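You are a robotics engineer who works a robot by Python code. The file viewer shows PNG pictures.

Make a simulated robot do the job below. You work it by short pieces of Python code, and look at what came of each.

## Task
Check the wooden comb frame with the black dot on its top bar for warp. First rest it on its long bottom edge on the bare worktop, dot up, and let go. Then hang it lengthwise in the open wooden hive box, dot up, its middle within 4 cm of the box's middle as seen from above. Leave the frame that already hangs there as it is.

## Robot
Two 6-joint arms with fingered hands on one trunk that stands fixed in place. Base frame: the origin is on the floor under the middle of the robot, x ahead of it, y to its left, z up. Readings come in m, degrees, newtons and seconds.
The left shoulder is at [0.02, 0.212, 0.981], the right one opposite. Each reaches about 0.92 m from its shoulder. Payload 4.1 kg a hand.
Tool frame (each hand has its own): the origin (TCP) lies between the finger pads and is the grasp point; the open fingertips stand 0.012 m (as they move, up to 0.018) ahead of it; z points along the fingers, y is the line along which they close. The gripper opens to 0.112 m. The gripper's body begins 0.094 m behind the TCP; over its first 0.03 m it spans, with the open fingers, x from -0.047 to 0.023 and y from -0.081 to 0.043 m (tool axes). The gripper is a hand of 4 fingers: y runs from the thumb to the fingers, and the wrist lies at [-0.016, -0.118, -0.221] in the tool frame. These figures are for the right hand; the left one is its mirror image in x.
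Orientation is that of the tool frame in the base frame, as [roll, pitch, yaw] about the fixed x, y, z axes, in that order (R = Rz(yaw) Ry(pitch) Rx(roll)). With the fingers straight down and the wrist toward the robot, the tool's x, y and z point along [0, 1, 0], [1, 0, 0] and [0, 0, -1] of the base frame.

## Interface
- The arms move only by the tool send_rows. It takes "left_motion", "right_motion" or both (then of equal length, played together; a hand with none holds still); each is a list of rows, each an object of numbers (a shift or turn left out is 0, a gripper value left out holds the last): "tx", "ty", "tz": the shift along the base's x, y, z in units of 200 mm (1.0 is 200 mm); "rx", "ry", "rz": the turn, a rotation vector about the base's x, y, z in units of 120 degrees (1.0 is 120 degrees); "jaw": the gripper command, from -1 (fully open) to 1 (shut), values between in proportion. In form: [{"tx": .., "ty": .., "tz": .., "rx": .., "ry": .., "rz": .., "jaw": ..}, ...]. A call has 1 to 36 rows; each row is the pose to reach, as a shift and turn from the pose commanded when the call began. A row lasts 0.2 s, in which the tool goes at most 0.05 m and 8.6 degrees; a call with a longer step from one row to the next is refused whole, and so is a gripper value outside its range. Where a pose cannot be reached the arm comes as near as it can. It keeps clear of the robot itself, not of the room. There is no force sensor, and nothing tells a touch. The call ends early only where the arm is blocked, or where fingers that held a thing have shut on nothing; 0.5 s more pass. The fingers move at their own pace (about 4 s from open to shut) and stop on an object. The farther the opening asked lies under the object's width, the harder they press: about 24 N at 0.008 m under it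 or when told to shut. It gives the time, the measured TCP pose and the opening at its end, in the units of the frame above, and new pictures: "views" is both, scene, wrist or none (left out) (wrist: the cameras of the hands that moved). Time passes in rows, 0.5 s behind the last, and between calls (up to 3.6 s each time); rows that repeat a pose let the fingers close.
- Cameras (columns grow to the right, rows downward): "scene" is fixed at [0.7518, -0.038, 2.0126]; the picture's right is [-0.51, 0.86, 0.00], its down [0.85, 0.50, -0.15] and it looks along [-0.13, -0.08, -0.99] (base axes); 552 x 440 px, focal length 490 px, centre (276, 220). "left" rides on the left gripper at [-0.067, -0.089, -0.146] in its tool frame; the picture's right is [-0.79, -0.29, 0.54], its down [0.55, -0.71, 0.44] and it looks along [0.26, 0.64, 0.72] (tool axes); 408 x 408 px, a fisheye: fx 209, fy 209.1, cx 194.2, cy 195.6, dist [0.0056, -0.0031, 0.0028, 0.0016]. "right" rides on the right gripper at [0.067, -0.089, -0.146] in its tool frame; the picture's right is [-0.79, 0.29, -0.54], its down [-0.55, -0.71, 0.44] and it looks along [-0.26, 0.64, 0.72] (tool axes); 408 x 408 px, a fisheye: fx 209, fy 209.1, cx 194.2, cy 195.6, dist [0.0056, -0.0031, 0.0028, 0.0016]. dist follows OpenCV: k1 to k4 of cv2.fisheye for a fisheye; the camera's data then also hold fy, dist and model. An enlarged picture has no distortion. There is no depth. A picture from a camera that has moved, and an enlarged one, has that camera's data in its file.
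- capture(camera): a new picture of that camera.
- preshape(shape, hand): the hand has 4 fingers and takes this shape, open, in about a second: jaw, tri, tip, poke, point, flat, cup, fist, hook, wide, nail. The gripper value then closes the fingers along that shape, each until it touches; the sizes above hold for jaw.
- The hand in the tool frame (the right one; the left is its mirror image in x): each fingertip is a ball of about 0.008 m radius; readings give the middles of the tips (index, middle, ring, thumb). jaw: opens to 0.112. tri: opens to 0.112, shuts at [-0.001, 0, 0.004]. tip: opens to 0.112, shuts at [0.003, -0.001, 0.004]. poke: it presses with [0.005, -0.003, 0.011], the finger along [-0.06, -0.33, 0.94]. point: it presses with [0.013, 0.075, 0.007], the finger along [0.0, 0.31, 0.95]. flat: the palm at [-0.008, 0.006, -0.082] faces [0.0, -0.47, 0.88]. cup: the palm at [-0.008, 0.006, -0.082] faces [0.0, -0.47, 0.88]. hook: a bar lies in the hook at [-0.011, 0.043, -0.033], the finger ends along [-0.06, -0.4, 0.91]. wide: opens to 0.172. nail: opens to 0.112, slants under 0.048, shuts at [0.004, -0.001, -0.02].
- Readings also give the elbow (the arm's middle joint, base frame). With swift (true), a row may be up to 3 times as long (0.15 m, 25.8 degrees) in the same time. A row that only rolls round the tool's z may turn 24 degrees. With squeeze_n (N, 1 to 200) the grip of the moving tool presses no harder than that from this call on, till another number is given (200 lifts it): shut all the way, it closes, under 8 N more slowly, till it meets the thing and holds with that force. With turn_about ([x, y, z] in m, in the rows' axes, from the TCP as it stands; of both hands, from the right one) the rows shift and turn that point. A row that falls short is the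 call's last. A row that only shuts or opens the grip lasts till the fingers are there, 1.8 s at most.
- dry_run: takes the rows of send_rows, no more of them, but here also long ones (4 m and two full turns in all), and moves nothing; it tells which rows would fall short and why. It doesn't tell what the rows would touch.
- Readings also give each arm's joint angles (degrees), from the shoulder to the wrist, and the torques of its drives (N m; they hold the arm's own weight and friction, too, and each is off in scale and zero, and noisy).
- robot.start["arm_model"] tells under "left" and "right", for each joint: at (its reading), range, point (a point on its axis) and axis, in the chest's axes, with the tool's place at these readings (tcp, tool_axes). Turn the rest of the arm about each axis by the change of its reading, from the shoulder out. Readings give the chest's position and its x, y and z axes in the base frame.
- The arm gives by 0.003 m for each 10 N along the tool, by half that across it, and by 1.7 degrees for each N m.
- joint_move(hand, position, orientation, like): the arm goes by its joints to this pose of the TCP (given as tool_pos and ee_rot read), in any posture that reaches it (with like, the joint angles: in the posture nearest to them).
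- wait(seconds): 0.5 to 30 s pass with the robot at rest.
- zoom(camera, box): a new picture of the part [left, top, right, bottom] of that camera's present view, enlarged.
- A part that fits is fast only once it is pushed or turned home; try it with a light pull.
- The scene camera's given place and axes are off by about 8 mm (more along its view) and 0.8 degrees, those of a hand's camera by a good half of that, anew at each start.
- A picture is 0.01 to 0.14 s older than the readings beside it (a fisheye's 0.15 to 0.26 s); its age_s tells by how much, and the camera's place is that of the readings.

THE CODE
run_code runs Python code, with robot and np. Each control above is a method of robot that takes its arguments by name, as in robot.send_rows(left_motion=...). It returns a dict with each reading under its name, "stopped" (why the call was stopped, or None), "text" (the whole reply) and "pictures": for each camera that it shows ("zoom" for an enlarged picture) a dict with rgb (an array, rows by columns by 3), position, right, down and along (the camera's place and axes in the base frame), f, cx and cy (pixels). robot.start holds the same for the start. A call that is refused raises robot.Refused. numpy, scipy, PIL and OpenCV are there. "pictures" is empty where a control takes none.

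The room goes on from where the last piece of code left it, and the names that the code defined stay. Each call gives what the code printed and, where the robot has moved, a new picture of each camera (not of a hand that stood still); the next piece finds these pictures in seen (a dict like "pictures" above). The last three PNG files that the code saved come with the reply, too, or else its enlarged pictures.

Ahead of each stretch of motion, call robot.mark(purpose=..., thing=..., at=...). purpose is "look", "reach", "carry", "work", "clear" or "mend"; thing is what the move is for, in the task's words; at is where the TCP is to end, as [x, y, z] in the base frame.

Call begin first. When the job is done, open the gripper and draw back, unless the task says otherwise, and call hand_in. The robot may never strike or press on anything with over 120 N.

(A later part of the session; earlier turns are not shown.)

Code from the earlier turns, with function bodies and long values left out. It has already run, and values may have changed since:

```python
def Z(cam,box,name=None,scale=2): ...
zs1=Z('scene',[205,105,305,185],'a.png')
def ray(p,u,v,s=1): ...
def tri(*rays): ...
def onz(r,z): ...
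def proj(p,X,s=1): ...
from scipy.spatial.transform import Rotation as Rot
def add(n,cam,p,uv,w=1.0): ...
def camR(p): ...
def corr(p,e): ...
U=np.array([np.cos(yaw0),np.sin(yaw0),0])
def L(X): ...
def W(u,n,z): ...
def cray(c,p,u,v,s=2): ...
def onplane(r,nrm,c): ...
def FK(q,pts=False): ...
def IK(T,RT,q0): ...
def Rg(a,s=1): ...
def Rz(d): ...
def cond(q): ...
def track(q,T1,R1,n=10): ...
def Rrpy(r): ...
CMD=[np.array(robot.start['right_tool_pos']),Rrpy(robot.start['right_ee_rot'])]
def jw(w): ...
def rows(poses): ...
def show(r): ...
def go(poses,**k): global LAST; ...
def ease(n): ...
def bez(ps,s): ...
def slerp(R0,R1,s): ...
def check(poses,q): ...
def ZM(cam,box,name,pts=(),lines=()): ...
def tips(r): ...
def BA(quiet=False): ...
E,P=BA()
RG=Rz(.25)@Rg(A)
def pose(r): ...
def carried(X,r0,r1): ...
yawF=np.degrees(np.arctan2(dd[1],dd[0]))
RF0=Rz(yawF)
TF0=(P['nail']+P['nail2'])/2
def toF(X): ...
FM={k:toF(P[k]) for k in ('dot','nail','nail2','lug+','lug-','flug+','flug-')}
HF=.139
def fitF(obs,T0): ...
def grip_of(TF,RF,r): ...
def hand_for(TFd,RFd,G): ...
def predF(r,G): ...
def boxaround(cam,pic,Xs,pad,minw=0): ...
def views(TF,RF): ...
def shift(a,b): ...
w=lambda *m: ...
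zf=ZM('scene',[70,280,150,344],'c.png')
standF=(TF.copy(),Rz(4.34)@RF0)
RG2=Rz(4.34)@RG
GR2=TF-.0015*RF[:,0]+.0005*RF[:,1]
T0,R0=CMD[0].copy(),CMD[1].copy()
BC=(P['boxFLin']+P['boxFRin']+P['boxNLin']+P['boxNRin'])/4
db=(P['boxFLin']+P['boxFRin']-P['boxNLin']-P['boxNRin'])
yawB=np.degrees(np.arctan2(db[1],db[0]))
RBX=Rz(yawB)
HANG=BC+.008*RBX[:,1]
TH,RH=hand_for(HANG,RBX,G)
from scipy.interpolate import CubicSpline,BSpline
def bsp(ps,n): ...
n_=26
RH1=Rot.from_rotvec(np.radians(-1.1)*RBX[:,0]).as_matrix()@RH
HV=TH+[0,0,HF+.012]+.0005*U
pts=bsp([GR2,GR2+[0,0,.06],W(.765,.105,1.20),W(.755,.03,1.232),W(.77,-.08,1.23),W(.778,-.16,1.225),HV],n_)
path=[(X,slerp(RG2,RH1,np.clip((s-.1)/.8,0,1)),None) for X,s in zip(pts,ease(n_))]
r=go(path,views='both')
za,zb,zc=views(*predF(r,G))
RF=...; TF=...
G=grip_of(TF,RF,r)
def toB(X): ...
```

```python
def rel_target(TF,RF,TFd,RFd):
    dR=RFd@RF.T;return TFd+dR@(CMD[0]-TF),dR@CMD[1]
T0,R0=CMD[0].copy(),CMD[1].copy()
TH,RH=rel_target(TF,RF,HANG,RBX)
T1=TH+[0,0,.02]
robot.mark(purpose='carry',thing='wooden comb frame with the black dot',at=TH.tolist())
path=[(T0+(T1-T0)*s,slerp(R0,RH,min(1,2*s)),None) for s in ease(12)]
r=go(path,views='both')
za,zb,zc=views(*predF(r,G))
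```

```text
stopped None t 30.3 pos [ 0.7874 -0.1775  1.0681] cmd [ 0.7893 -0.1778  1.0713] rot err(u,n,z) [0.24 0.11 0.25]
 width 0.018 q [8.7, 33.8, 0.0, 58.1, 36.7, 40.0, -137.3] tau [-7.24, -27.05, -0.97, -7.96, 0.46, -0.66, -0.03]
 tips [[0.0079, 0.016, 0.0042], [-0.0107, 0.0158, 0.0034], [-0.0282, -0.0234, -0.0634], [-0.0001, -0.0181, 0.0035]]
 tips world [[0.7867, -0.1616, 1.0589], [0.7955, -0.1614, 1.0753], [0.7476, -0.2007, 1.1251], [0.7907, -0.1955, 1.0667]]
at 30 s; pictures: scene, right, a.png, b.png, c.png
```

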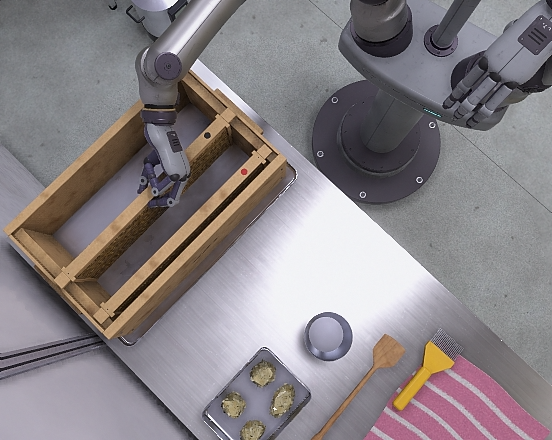

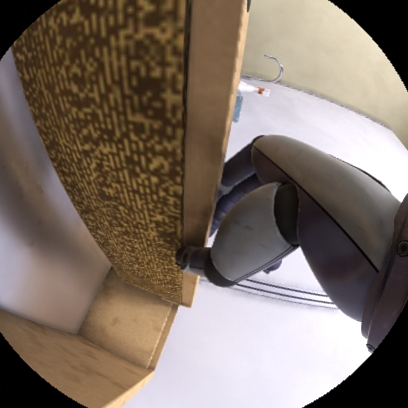

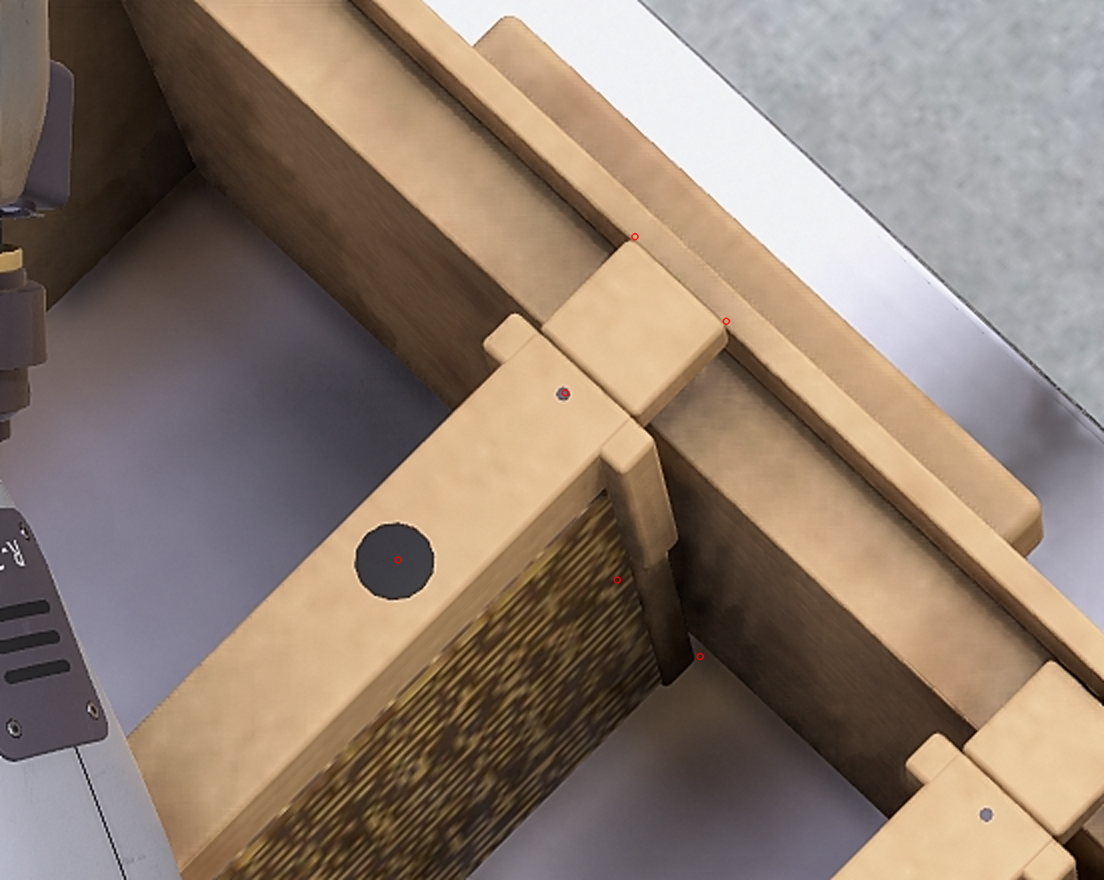

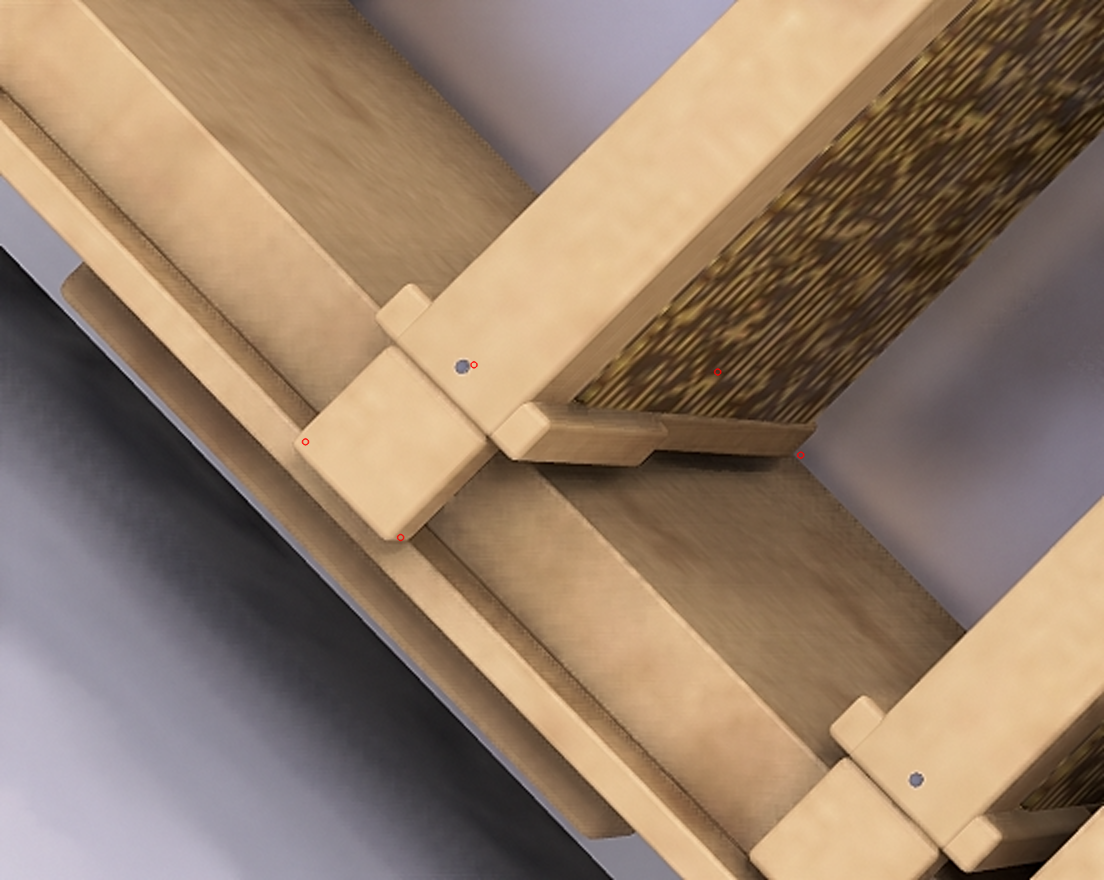

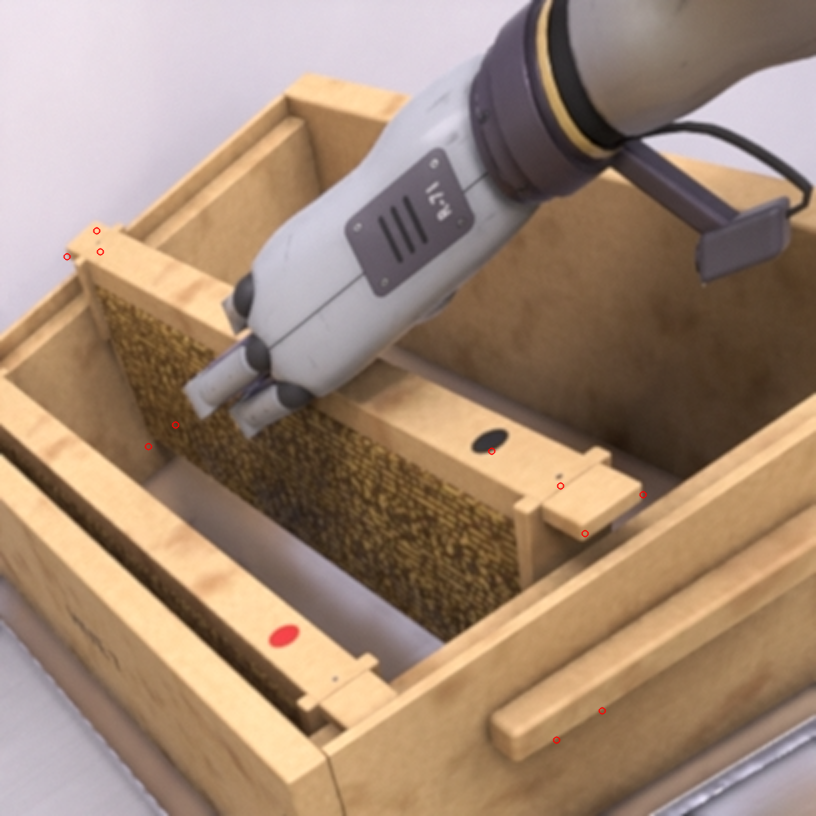

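```python
TF,RF=fitF([('dot','scene',za,(395,561)),('nail','scene',za,(563,394)),('lug-','scene',za,(630,239)),('lug+','scene',za,(724,325)),('nb+','scene',za,(694,659)),
('nail2','scene',zb,(462,366.5)),('flug-','scene',zb,(293,443)),('flug+','scene',zb,(388,542)),('fb+','scene',zb,(788,458)),
('dot','left',zc,(490,441)),('nail','left',zc,(559.5,476.5)),('nail2','left',zc,(98.5,242))],TF0)
G=grip_of(TF,RF,r);print(toB(TF))
for k in('lug+','flug+'):print(k,toB(TF+RF@FM[k]))
hn=tri(cray('scene',za,986.5,815),cray('left',zc,335,679));print('other frame nail',toB(hn[0]),hn[1],toB(onz(cray('scene',zb,916,779.5),hn[0][2])))
HANG2=HANG.copy();HANG2[2]=hn[0][2]-.0015
T0,R0=CMD[0].copy(),CMD[1].copy()
TH,RH=rel_target(TF,RF,HANG2,RBX);print(L(TH-T0))
if abs(toB(TF)[0])<.002:
    robot.mark(purpose='carry',thing='wooden comb frame with the black dot',at=TH.tolist())
    r=go([(T0+(TH-T0)*s,slerp(R0,RH,s),None) for s in (.2,.48,.74,.9,1)],views='both')
    HANG3=HANG.copy();HANG3[2]=hn[0][2]
    za,zb,zc=views(HANG3,RBX)
```

```text
res [1.3 1.4 0.9 1.  0.7 1.3 0.6 0.6 0.1 1.9 1.8 1.9]
frame top centre [ 0.792  -0.1766  1.0854] roll,pitch,yaw rel. start [ 0.22 -0.27  0.37]
[3.0000e-04 9.3000e-03 1.0854e+00]
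lug+ [-0.2402  0.0188  1.0835]
flug+ [0.2398 0.0228 1.0861]
other frame nail [-0.2117  0.1095  1.0623] [0.0001, 0.0001] [0.2118 0.1093 1.0623]
[-0.0003 -0.0013 -0.0246]
stopped None t 31.5 pos [ 0.7889 -0.1795  1.0486] cmd [ 0.789  -0.1791  1.0467] rot err(u,n,z) [ 0.3   0.04 -0.01]
 width 0.018 q [9.5, 34.3, 0.0, 60.8, 39.1, 37.7, -140.7] tau [-4.36, -21.71, -1.0, -4.94, -0.06, -0.11, 0.18]
 tips [[0.0079, 0.016, 0.0042], [-0.0107, 0.0158, 0.0034], [-0.0282, -0.0234, -0.0634], [-0.0012, -0.0182, 0.0037]]
 tips world [[0.7883, -0.1636, 1.0394], [0.7972, -0.1635, 1.0558], [0.749, -0.2021, 1.1058], [0.7927, -0.1977, 1.0481]]
at 32 s; pictures: scene, right, a.png, b.png, c.png
```

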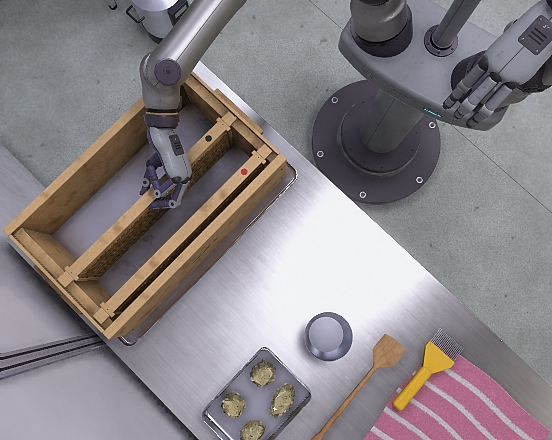

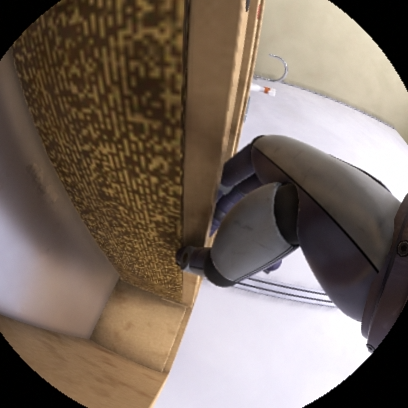

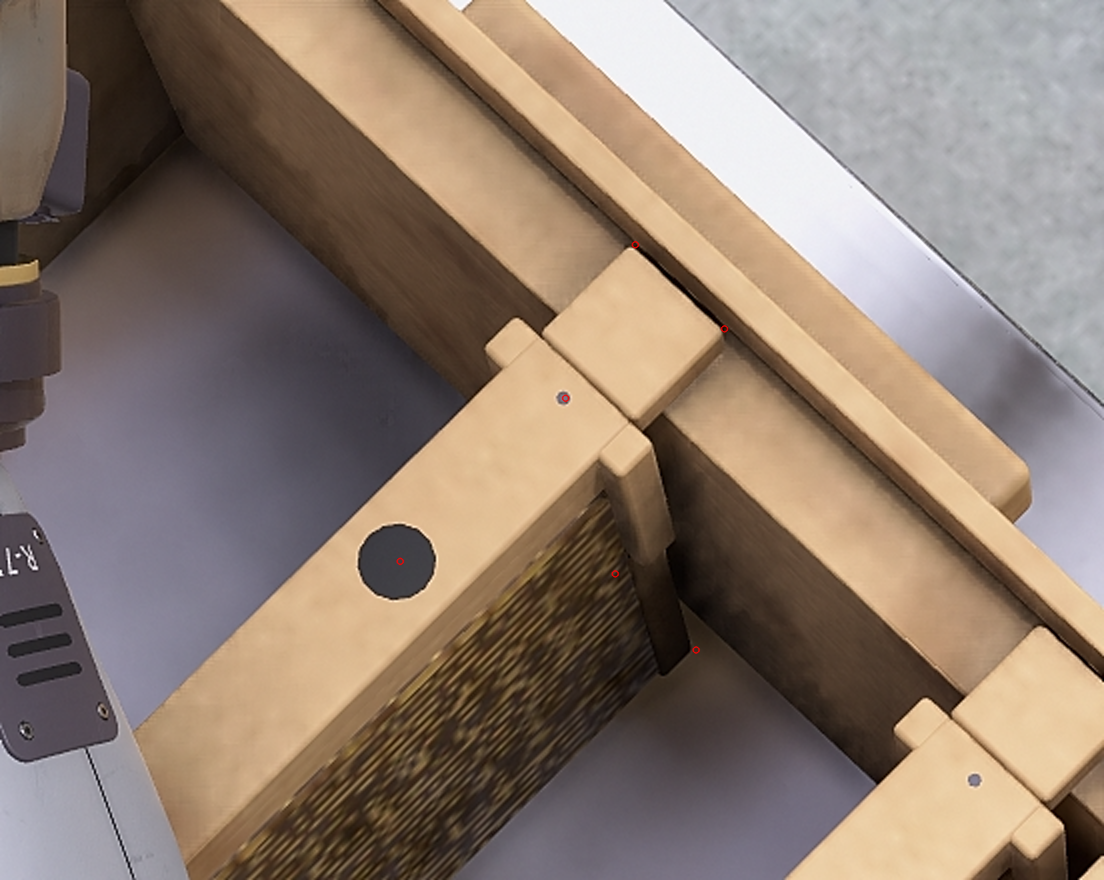

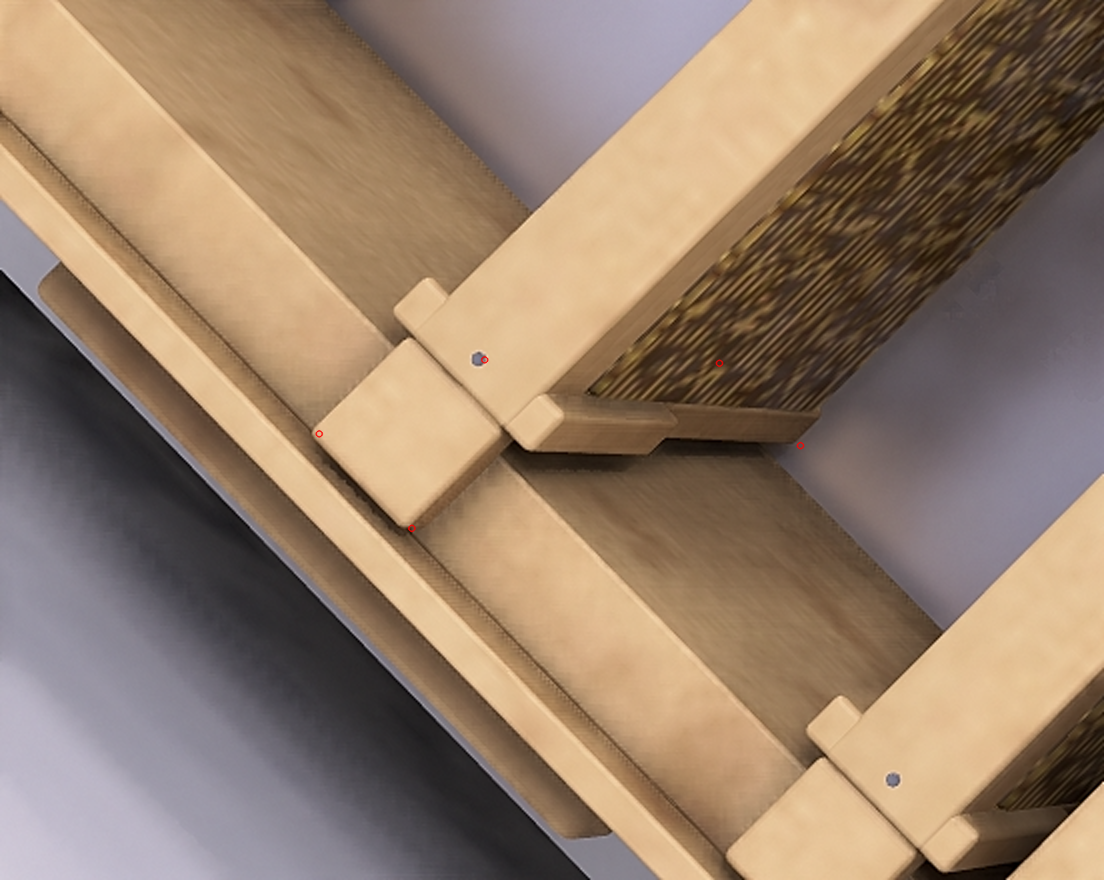

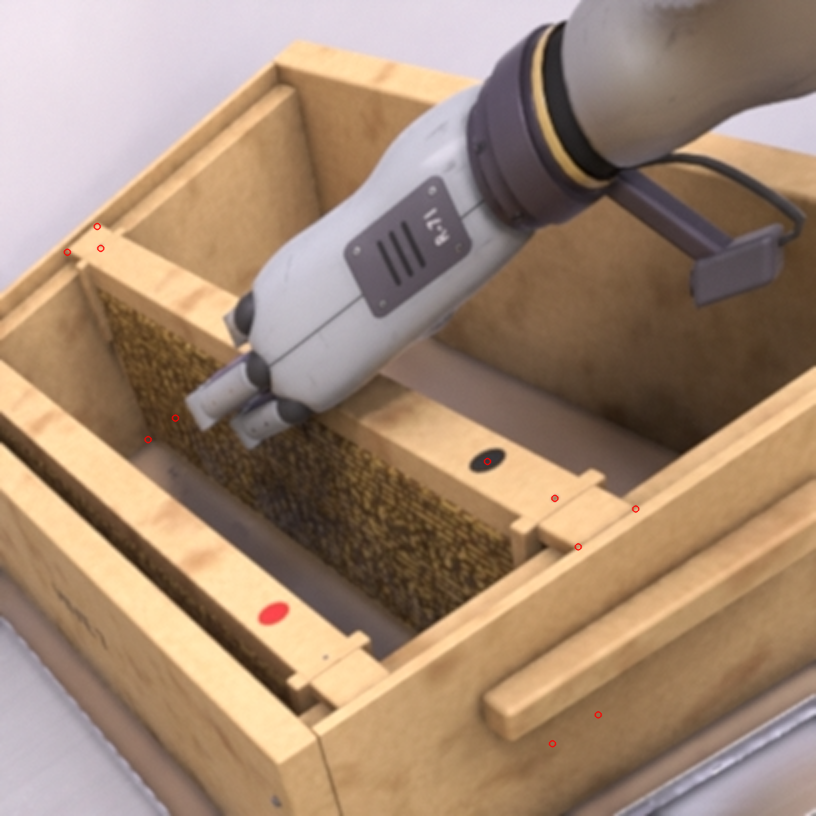

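```python
T0,R0=CMD[0].copy(),CMD[1].copy()
T1=T0+[0,0,.003];END=W(.66,-.18,1.23)
robot.mark(purpose='clear',thing='wooden comb frame with the black dot',at=END.tolist())
pts=bsp([T1,T1+[0,0,.06],T1+[0,0,.13]-.03*U,END],13)
path=[(T1,R0,jw(.036))]+[(X,R0,jw(.036+.076*(i+1)/13)) for i,X in enumerate(pts)]
d=robot.dry_run(right_motion=rows(path))['text'];print(d)
if d.startswith('every row'):
    r=go(path,views='both')
    za,zb,zc=views(HANG3,RBX)
```

```text
every row is in reach
right fingertips at the last pose, as now bent (base frame): [[0.603, -0.309, 1.22], [0.613, -0.312, 1.236], [0.557, -0.339, 1.286], [0.599, -0.344, 1.229]]
stopped None t 34.8 pos [ 0.6593 -0.1796  1.2292] cmd [ 0.66 -0.18  1.23] rot err(u,n,z) [ 0.09  0.13 -0.05]
 width 0.1095 q [-2.3, 10.1, 0.0, 71.1, 18.6, 44.2, -114.5] tau [-3.97, -13.41, -0.94, -6.8, 0.02, -0.63, 0.18]
 tips [[0.0119, 0.0617, 0.0045], [-0.011, 0.0635, 0.0051], [-0.027, -0.0224, -0.0455], [0.0008, -0.064, 0.0024]]
 tips world [[0.6567, -0.1182, 1.2154], [0.669, -0.1159, 1.2346], [0.6343, -0.2011, 1.2762], [0.6613, -0.2436, 1.2287]]
at 35 s; pictures: scene, right, a.png, b.png, c.png
```

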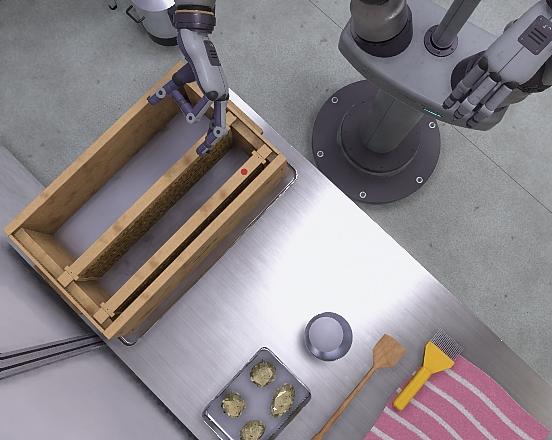

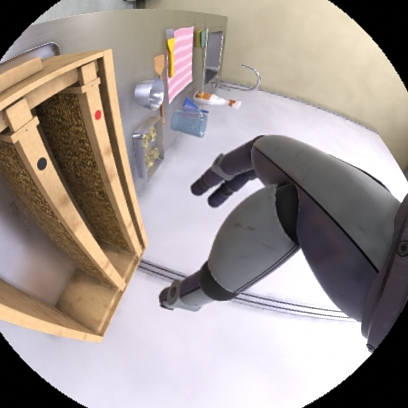

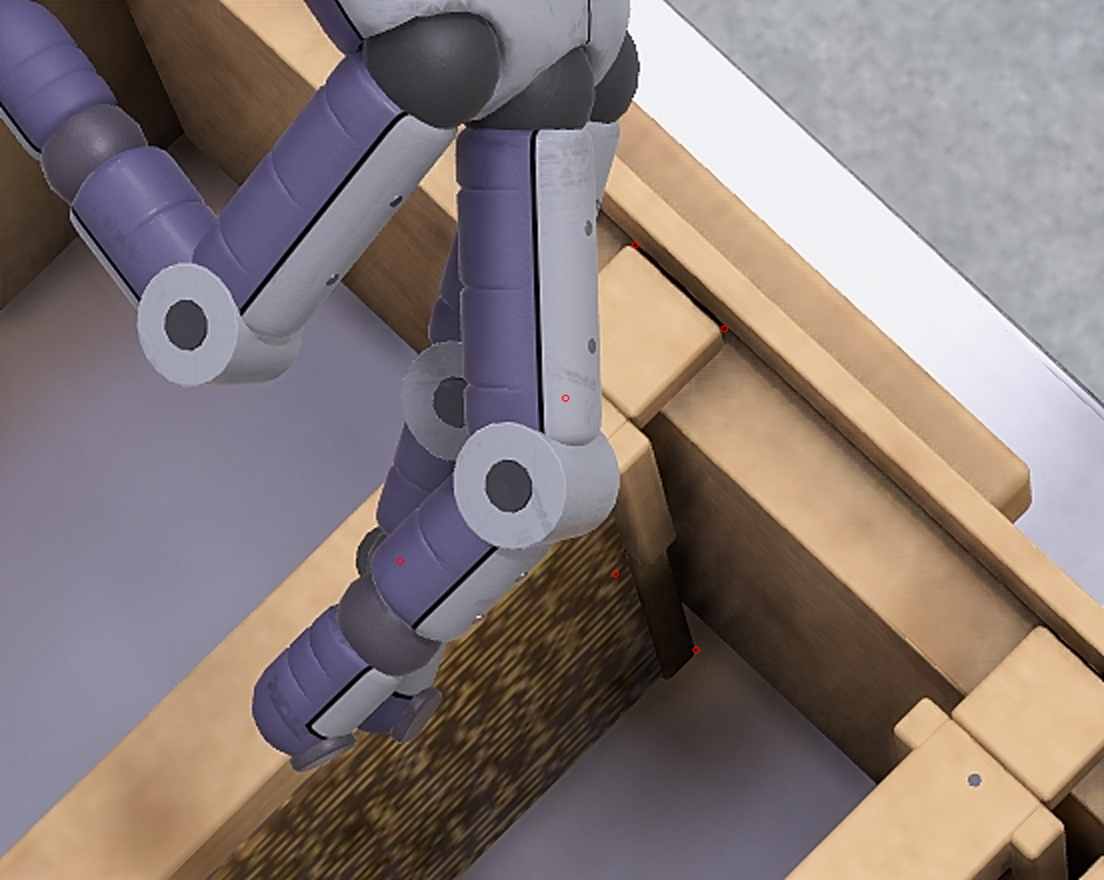

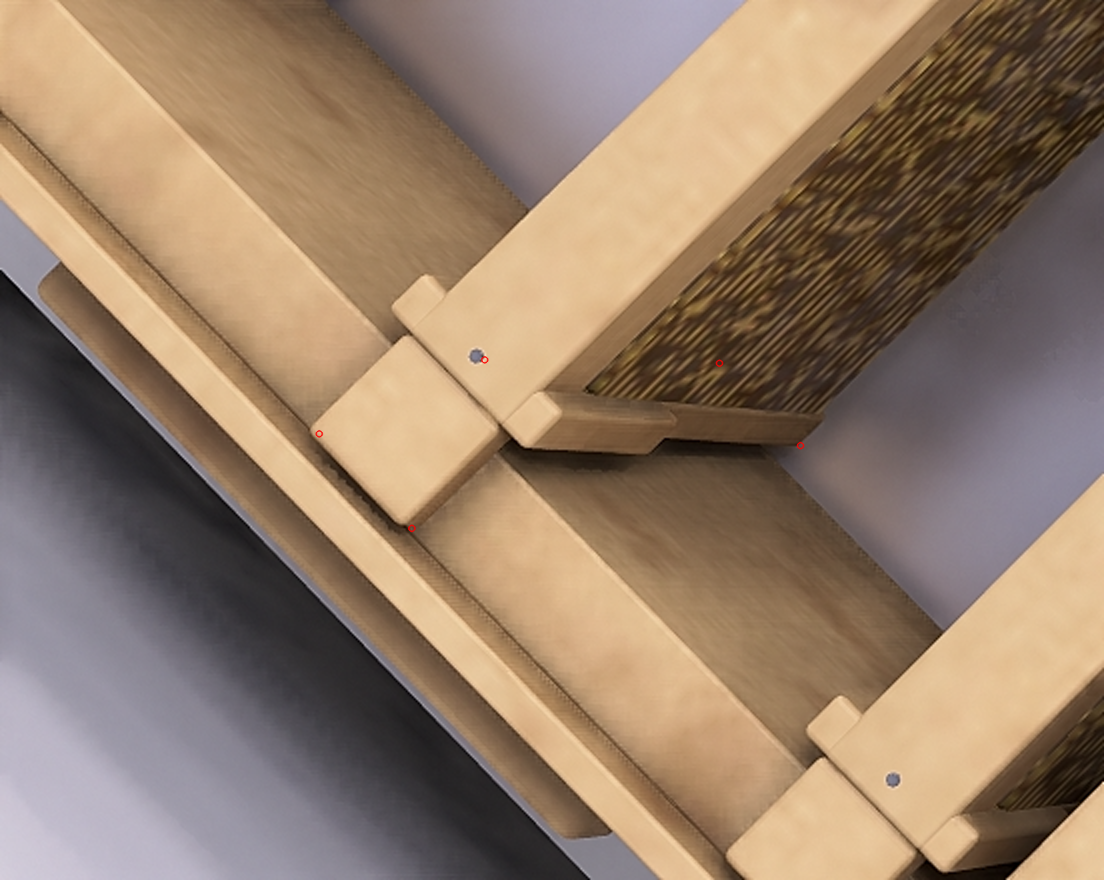

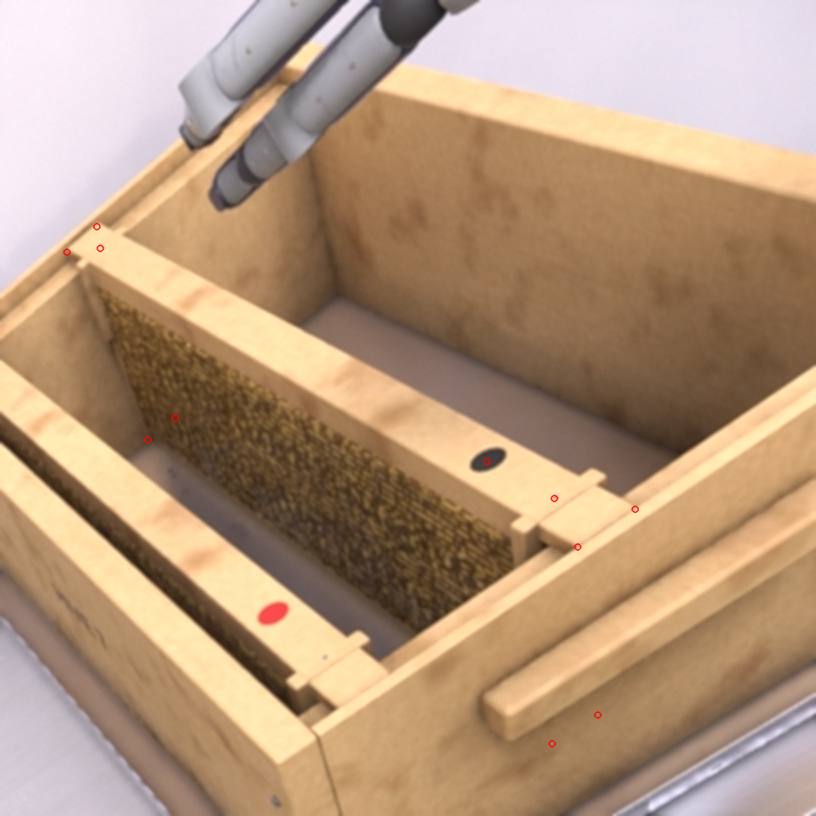

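Request:
hand_in()

```text
Handed in.
```

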